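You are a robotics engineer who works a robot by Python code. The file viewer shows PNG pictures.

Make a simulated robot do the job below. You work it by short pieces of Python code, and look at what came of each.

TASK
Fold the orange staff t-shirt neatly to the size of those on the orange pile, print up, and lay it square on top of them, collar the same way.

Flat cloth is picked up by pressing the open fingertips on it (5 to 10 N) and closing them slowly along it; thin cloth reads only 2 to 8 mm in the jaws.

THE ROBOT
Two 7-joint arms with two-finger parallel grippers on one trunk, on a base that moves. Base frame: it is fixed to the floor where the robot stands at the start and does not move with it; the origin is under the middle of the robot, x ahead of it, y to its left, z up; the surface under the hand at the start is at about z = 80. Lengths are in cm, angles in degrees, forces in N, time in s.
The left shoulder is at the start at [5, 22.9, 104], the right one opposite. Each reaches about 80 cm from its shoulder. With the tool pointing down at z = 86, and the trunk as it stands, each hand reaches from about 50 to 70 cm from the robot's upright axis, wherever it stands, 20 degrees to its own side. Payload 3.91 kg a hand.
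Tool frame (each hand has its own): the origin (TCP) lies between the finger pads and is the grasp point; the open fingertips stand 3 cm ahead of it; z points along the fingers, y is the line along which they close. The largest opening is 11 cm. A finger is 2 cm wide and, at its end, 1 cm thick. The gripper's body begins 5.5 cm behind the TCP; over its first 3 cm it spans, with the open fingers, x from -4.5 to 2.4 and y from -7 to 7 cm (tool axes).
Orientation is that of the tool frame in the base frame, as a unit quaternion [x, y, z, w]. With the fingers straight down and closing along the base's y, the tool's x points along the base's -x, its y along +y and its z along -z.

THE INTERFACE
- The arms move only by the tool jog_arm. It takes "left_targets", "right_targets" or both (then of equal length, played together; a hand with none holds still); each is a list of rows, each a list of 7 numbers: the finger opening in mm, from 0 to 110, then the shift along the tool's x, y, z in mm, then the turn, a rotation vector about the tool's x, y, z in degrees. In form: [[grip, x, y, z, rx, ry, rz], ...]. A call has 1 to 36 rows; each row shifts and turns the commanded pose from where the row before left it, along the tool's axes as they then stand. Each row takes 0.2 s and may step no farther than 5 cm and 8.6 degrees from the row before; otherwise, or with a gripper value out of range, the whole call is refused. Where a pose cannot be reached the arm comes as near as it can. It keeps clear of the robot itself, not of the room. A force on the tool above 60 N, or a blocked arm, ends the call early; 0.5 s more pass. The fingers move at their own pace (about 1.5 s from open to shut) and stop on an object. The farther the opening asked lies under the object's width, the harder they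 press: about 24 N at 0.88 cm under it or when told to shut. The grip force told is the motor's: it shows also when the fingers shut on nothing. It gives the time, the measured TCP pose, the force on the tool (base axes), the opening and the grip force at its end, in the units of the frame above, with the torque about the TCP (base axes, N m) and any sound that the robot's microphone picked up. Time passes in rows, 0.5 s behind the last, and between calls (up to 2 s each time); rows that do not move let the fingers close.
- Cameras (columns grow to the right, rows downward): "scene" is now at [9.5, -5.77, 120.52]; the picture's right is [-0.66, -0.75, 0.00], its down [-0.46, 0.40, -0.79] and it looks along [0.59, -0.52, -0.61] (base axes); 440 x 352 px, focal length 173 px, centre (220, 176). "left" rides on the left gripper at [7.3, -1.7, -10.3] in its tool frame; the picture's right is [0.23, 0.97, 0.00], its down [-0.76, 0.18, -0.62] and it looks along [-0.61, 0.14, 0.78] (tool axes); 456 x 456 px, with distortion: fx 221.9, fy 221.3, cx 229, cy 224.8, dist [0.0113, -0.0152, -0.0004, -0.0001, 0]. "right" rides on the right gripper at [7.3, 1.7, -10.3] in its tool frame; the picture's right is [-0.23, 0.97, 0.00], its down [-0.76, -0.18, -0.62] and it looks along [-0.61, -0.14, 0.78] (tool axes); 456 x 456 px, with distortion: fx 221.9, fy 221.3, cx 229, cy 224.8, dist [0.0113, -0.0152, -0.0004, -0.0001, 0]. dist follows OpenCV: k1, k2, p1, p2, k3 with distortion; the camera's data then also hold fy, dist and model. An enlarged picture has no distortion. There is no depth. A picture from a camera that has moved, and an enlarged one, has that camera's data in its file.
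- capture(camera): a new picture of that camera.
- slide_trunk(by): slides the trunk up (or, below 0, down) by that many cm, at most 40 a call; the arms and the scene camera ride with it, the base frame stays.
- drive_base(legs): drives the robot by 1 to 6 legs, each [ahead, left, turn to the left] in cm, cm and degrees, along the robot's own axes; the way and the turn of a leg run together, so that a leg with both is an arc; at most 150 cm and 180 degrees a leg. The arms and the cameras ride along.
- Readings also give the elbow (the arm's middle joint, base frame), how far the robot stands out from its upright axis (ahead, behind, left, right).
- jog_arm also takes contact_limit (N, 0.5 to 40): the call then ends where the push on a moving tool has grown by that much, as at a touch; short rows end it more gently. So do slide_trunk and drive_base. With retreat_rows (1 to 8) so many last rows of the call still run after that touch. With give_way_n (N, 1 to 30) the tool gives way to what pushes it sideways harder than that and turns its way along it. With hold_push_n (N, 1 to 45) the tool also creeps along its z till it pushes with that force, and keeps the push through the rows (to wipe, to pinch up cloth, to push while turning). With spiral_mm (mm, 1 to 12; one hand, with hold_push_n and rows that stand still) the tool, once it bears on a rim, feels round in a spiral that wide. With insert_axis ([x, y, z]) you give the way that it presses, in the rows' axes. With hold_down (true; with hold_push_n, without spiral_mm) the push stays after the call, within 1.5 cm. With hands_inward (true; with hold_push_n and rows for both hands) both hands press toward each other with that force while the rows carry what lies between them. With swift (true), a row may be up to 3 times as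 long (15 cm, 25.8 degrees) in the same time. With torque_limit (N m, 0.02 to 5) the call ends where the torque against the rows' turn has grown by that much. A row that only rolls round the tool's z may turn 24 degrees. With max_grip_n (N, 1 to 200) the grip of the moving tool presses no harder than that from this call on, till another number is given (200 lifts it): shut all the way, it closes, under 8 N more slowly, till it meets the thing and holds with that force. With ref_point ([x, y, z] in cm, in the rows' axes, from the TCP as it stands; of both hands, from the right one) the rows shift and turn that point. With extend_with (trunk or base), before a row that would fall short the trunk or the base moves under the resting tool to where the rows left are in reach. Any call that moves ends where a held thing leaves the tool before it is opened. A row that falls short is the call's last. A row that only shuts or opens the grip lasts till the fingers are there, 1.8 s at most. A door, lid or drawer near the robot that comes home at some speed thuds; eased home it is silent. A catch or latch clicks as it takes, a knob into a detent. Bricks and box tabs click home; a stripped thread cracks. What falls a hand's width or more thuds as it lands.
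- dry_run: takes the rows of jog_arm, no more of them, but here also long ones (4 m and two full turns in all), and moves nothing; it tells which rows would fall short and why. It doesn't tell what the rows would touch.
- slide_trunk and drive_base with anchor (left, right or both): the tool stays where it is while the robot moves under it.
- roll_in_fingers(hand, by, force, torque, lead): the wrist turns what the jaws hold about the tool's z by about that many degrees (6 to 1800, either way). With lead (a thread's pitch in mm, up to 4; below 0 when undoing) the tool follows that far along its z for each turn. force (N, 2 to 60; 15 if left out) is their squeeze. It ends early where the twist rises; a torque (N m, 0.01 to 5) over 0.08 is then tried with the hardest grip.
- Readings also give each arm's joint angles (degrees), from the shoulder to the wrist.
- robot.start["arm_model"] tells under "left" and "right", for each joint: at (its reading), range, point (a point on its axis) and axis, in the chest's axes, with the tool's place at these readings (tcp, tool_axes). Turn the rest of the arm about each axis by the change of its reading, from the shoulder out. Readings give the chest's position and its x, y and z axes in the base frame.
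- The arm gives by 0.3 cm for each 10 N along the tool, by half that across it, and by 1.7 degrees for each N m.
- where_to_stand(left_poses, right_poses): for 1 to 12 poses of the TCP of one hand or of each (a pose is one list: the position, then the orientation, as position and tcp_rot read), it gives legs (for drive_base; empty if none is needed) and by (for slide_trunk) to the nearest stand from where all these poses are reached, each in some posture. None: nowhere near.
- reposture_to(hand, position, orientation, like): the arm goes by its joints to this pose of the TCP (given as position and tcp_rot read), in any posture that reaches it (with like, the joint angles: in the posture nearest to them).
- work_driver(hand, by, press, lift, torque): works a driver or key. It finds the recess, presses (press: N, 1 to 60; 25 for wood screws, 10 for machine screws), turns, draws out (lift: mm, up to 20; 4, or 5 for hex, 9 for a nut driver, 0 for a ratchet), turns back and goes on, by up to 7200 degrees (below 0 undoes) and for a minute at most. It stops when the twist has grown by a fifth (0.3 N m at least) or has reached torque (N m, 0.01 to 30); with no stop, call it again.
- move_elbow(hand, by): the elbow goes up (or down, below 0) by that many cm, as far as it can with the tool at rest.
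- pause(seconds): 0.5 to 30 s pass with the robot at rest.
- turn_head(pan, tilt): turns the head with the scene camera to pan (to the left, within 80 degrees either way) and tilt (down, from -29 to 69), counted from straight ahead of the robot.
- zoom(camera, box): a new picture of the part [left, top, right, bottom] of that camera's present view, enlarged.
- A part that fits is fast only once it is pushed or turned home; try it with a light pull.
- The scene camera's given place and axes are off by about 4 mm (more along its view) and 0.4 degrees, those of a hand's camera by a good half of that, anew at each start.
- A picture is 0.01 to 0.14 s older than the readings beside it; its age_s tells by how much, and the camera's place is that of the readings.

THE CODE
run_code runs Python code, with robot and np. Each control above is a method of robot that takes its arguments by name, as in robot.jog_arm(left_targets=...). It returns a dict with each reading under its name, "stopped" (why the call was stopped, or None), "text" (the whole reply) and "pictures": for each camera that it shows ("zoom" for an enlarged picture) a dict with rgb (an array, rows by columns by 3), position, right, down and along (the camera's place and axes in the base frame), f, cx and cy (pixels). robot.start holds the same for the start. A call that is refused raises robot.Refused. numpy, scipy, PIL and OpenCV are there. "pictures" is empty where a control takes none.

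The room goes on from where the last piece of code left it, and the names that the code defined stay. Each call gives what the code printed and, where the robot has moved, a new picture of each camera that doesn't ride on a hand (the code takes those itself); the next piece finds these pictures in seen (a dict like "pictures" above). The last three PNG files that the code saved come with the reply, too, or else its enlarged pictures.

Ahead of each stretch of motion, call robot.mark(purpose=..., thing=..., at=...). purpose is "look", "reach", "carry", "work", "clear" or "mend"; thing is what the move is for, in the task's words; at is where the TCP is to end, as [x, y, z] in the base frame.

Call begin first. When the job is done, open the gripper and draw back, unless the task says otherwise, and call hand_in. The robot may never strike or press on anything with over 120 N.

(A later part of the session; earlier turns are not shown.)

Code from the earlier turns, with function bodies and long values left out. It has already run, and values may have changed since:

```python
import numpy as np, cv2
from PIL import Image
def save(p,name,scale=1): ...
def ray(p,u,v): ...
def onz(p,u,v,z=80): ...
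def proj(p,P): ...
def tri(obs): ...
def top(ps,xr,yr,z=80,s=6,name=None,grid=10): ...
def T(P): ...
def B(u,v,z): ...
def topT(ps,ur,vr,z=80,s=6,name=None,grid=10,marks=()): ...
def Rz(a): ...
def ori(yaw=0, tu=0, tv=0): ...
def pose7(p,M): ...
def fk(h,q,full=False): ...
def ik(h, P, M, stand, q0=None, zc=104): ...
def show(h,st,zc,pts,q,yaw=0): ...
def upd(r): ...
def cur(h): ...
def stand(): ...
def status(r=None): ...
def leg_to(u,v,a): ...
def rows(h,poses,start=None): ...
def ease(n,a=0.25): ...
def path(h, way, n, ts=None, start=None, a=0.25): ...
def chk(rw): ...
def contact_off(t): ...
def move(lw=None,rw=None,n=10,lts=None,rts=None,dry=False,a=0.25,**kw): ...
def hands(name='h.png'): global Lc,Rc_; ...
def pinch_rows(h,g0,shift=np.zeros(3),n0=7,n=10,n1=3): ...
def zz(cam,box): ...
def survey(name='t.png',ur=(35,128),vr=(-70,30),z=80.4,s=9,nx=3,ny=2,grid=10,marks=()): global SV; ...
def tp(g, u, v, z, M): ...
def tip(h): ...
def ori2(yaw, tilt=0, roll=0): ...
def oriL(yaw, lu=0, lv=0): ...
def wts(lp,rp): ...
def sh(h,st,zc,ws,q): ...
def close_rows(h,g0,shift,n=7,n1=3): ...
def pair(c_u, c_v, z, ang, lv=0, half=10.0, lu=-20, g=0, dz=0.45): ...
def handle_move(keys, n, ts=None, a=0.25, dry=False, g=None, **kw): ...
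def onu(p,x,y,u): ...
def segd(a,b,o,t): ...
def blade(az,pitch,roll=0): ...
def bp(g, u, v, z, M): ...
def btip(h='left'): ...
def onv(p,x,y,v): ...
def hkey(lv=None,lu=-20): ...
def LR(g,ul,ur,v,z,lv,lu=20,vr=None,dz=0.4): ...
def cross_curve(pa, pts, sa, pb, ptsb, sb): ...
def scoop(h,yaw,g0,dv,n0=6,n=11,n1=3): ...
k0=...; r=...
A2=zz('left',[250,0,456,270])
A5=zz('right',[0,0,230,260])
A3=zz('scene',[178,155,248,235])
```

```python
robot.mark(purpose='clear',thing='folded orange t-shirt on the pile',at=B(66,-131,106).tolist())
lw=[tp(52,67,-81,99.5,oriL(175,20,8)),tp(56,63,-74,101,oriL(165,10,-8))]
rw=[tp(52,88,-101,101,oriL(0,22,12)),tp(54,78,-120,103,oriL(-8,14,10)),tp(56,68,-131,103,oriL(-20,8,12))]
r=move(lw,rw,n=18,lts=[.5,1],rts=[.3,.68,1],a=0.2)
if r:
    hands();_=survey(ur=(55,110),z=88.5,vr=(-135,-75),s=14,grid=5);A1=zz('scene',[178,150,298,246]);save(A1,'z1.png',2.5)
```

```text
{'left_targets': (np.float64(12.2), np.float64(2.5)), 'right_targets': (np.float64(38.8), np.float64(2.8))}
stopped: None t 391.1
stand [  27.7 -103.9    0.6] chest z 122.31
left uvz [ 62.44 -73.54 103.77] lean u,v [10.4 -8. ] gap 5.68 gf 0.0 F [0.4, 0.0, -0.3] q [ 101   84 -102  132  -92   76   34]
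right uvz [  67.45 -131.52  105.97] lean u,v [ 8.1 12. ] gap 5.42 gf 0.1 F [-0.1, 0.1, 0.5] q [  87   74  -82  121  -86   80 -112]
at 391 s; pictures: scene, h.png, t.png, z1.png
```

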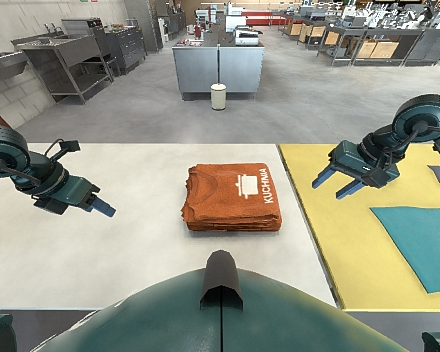

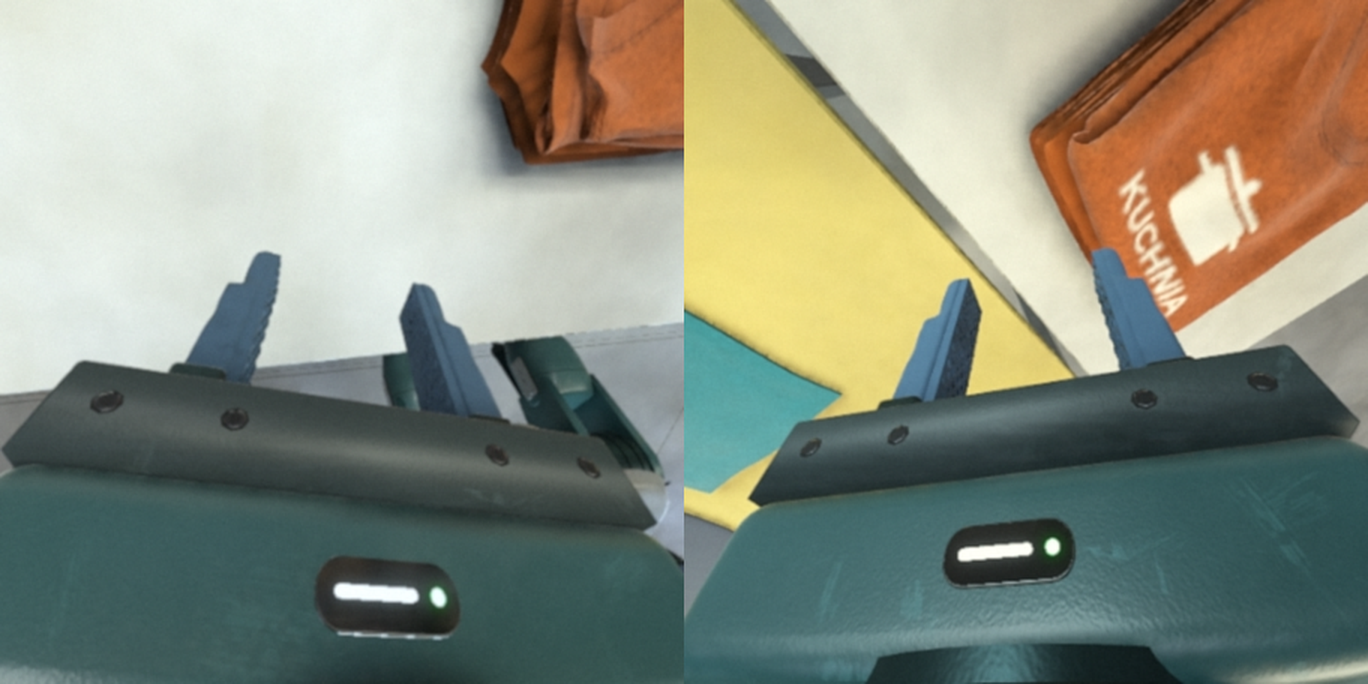

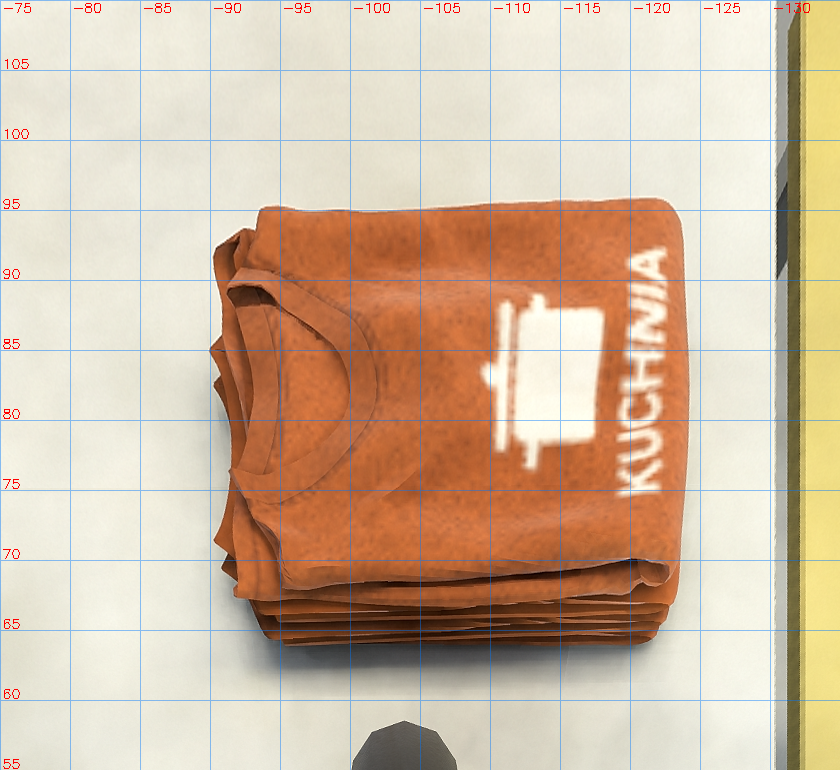

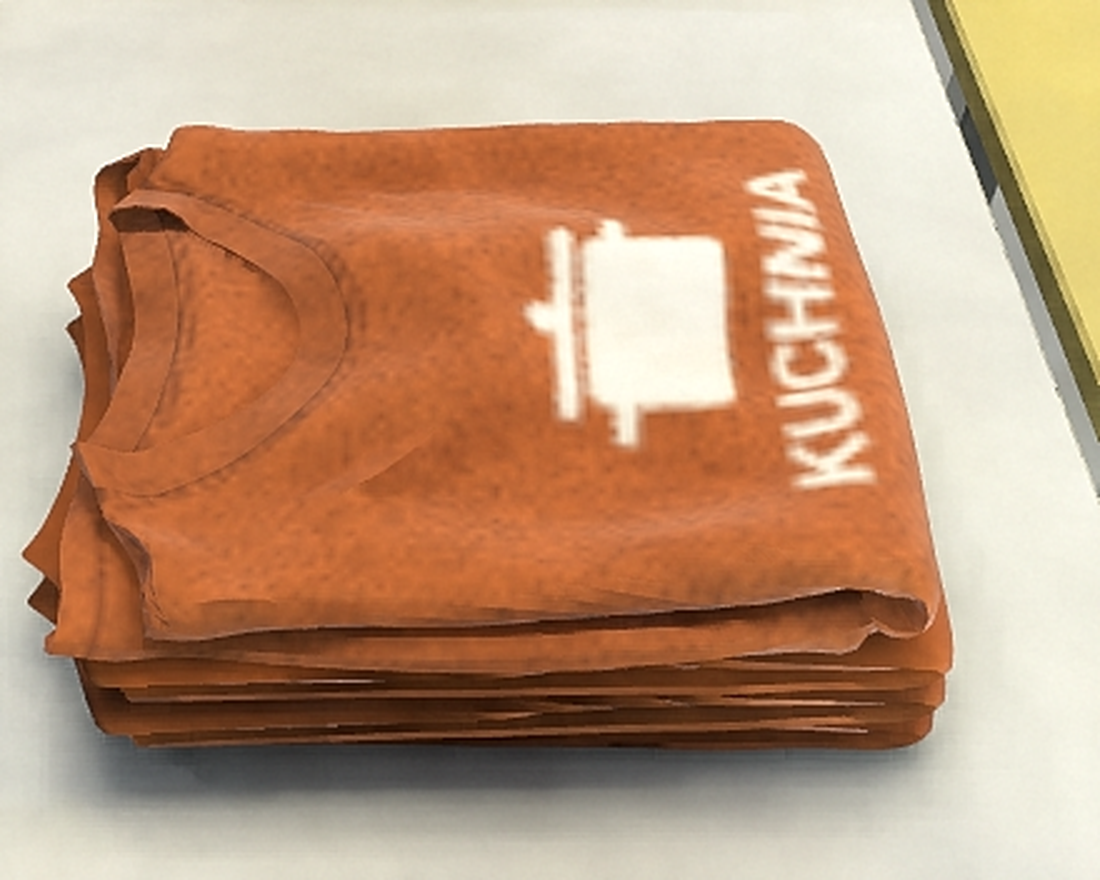

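```python
A5=zz('right',[225,10,456,241]);save(A5,'z2.png',2.2)
ims=[]
for z in (88,89,90):
    ims.append(np.vstack([topT(A5,(62,100),(-128,-88),z=z,s=11,grid=5),topT(A1,(62,100),(-128,-88),z=z,s=11,grid=5)]))
Image.fromarray(np.hstack(ims)).save('z3.png')
```

```text
at 391 s; pictures: z2.png, z3.png
```

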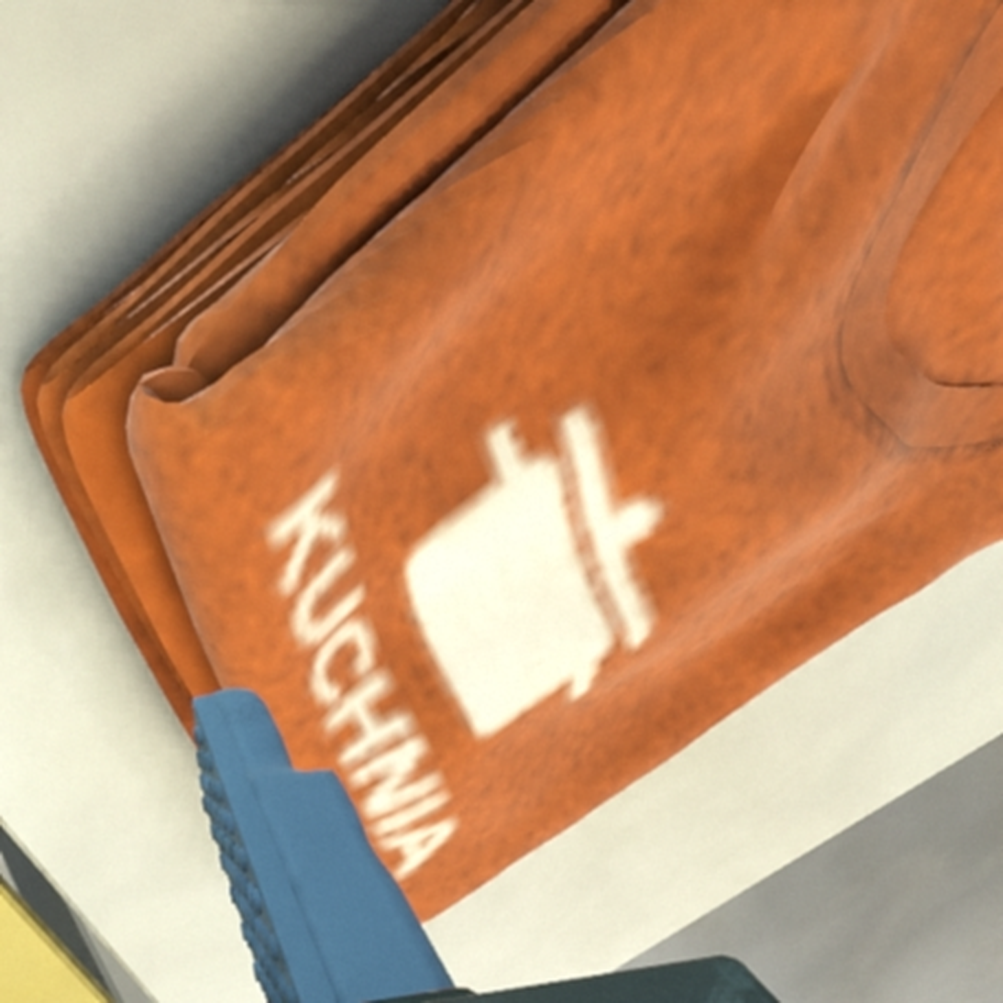

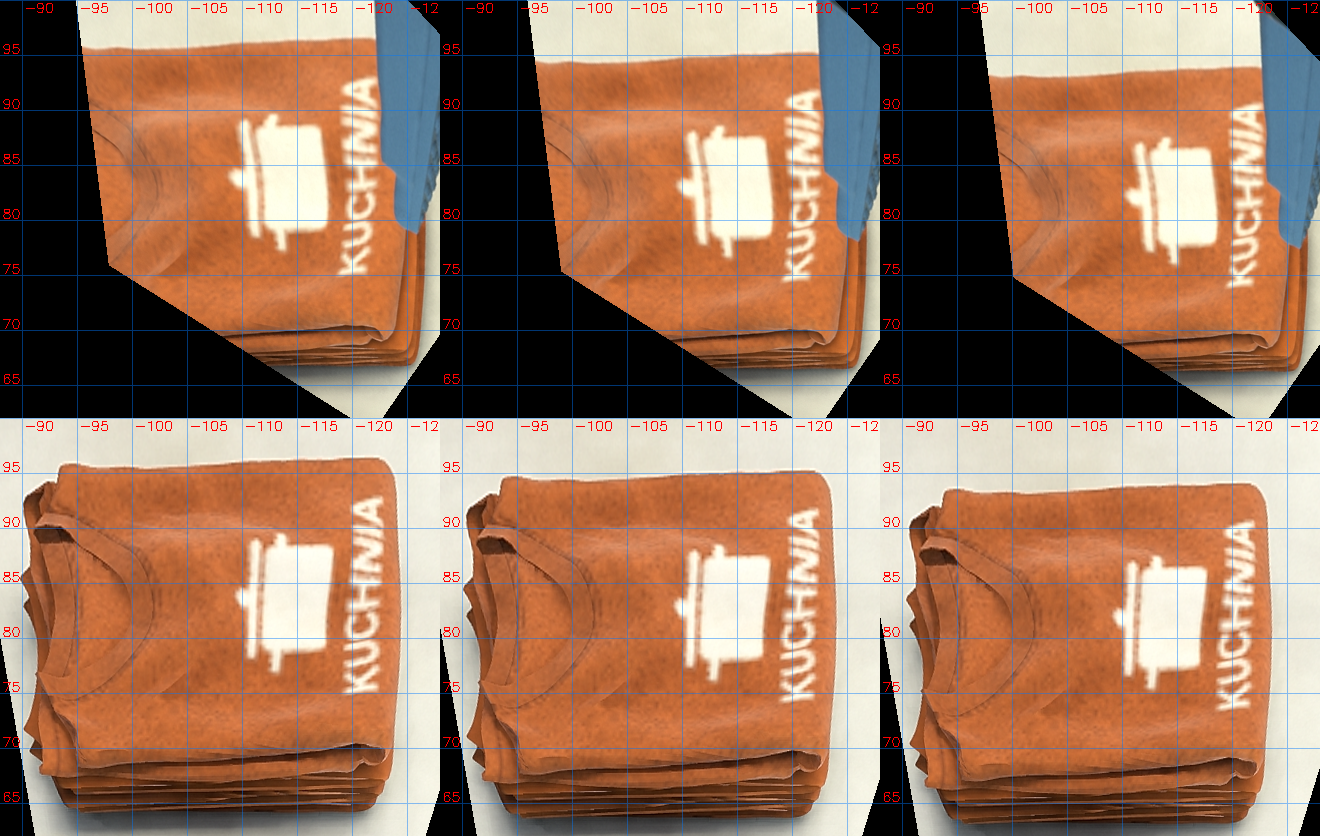

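Request:
hand_in()

```text
Handed in.
```

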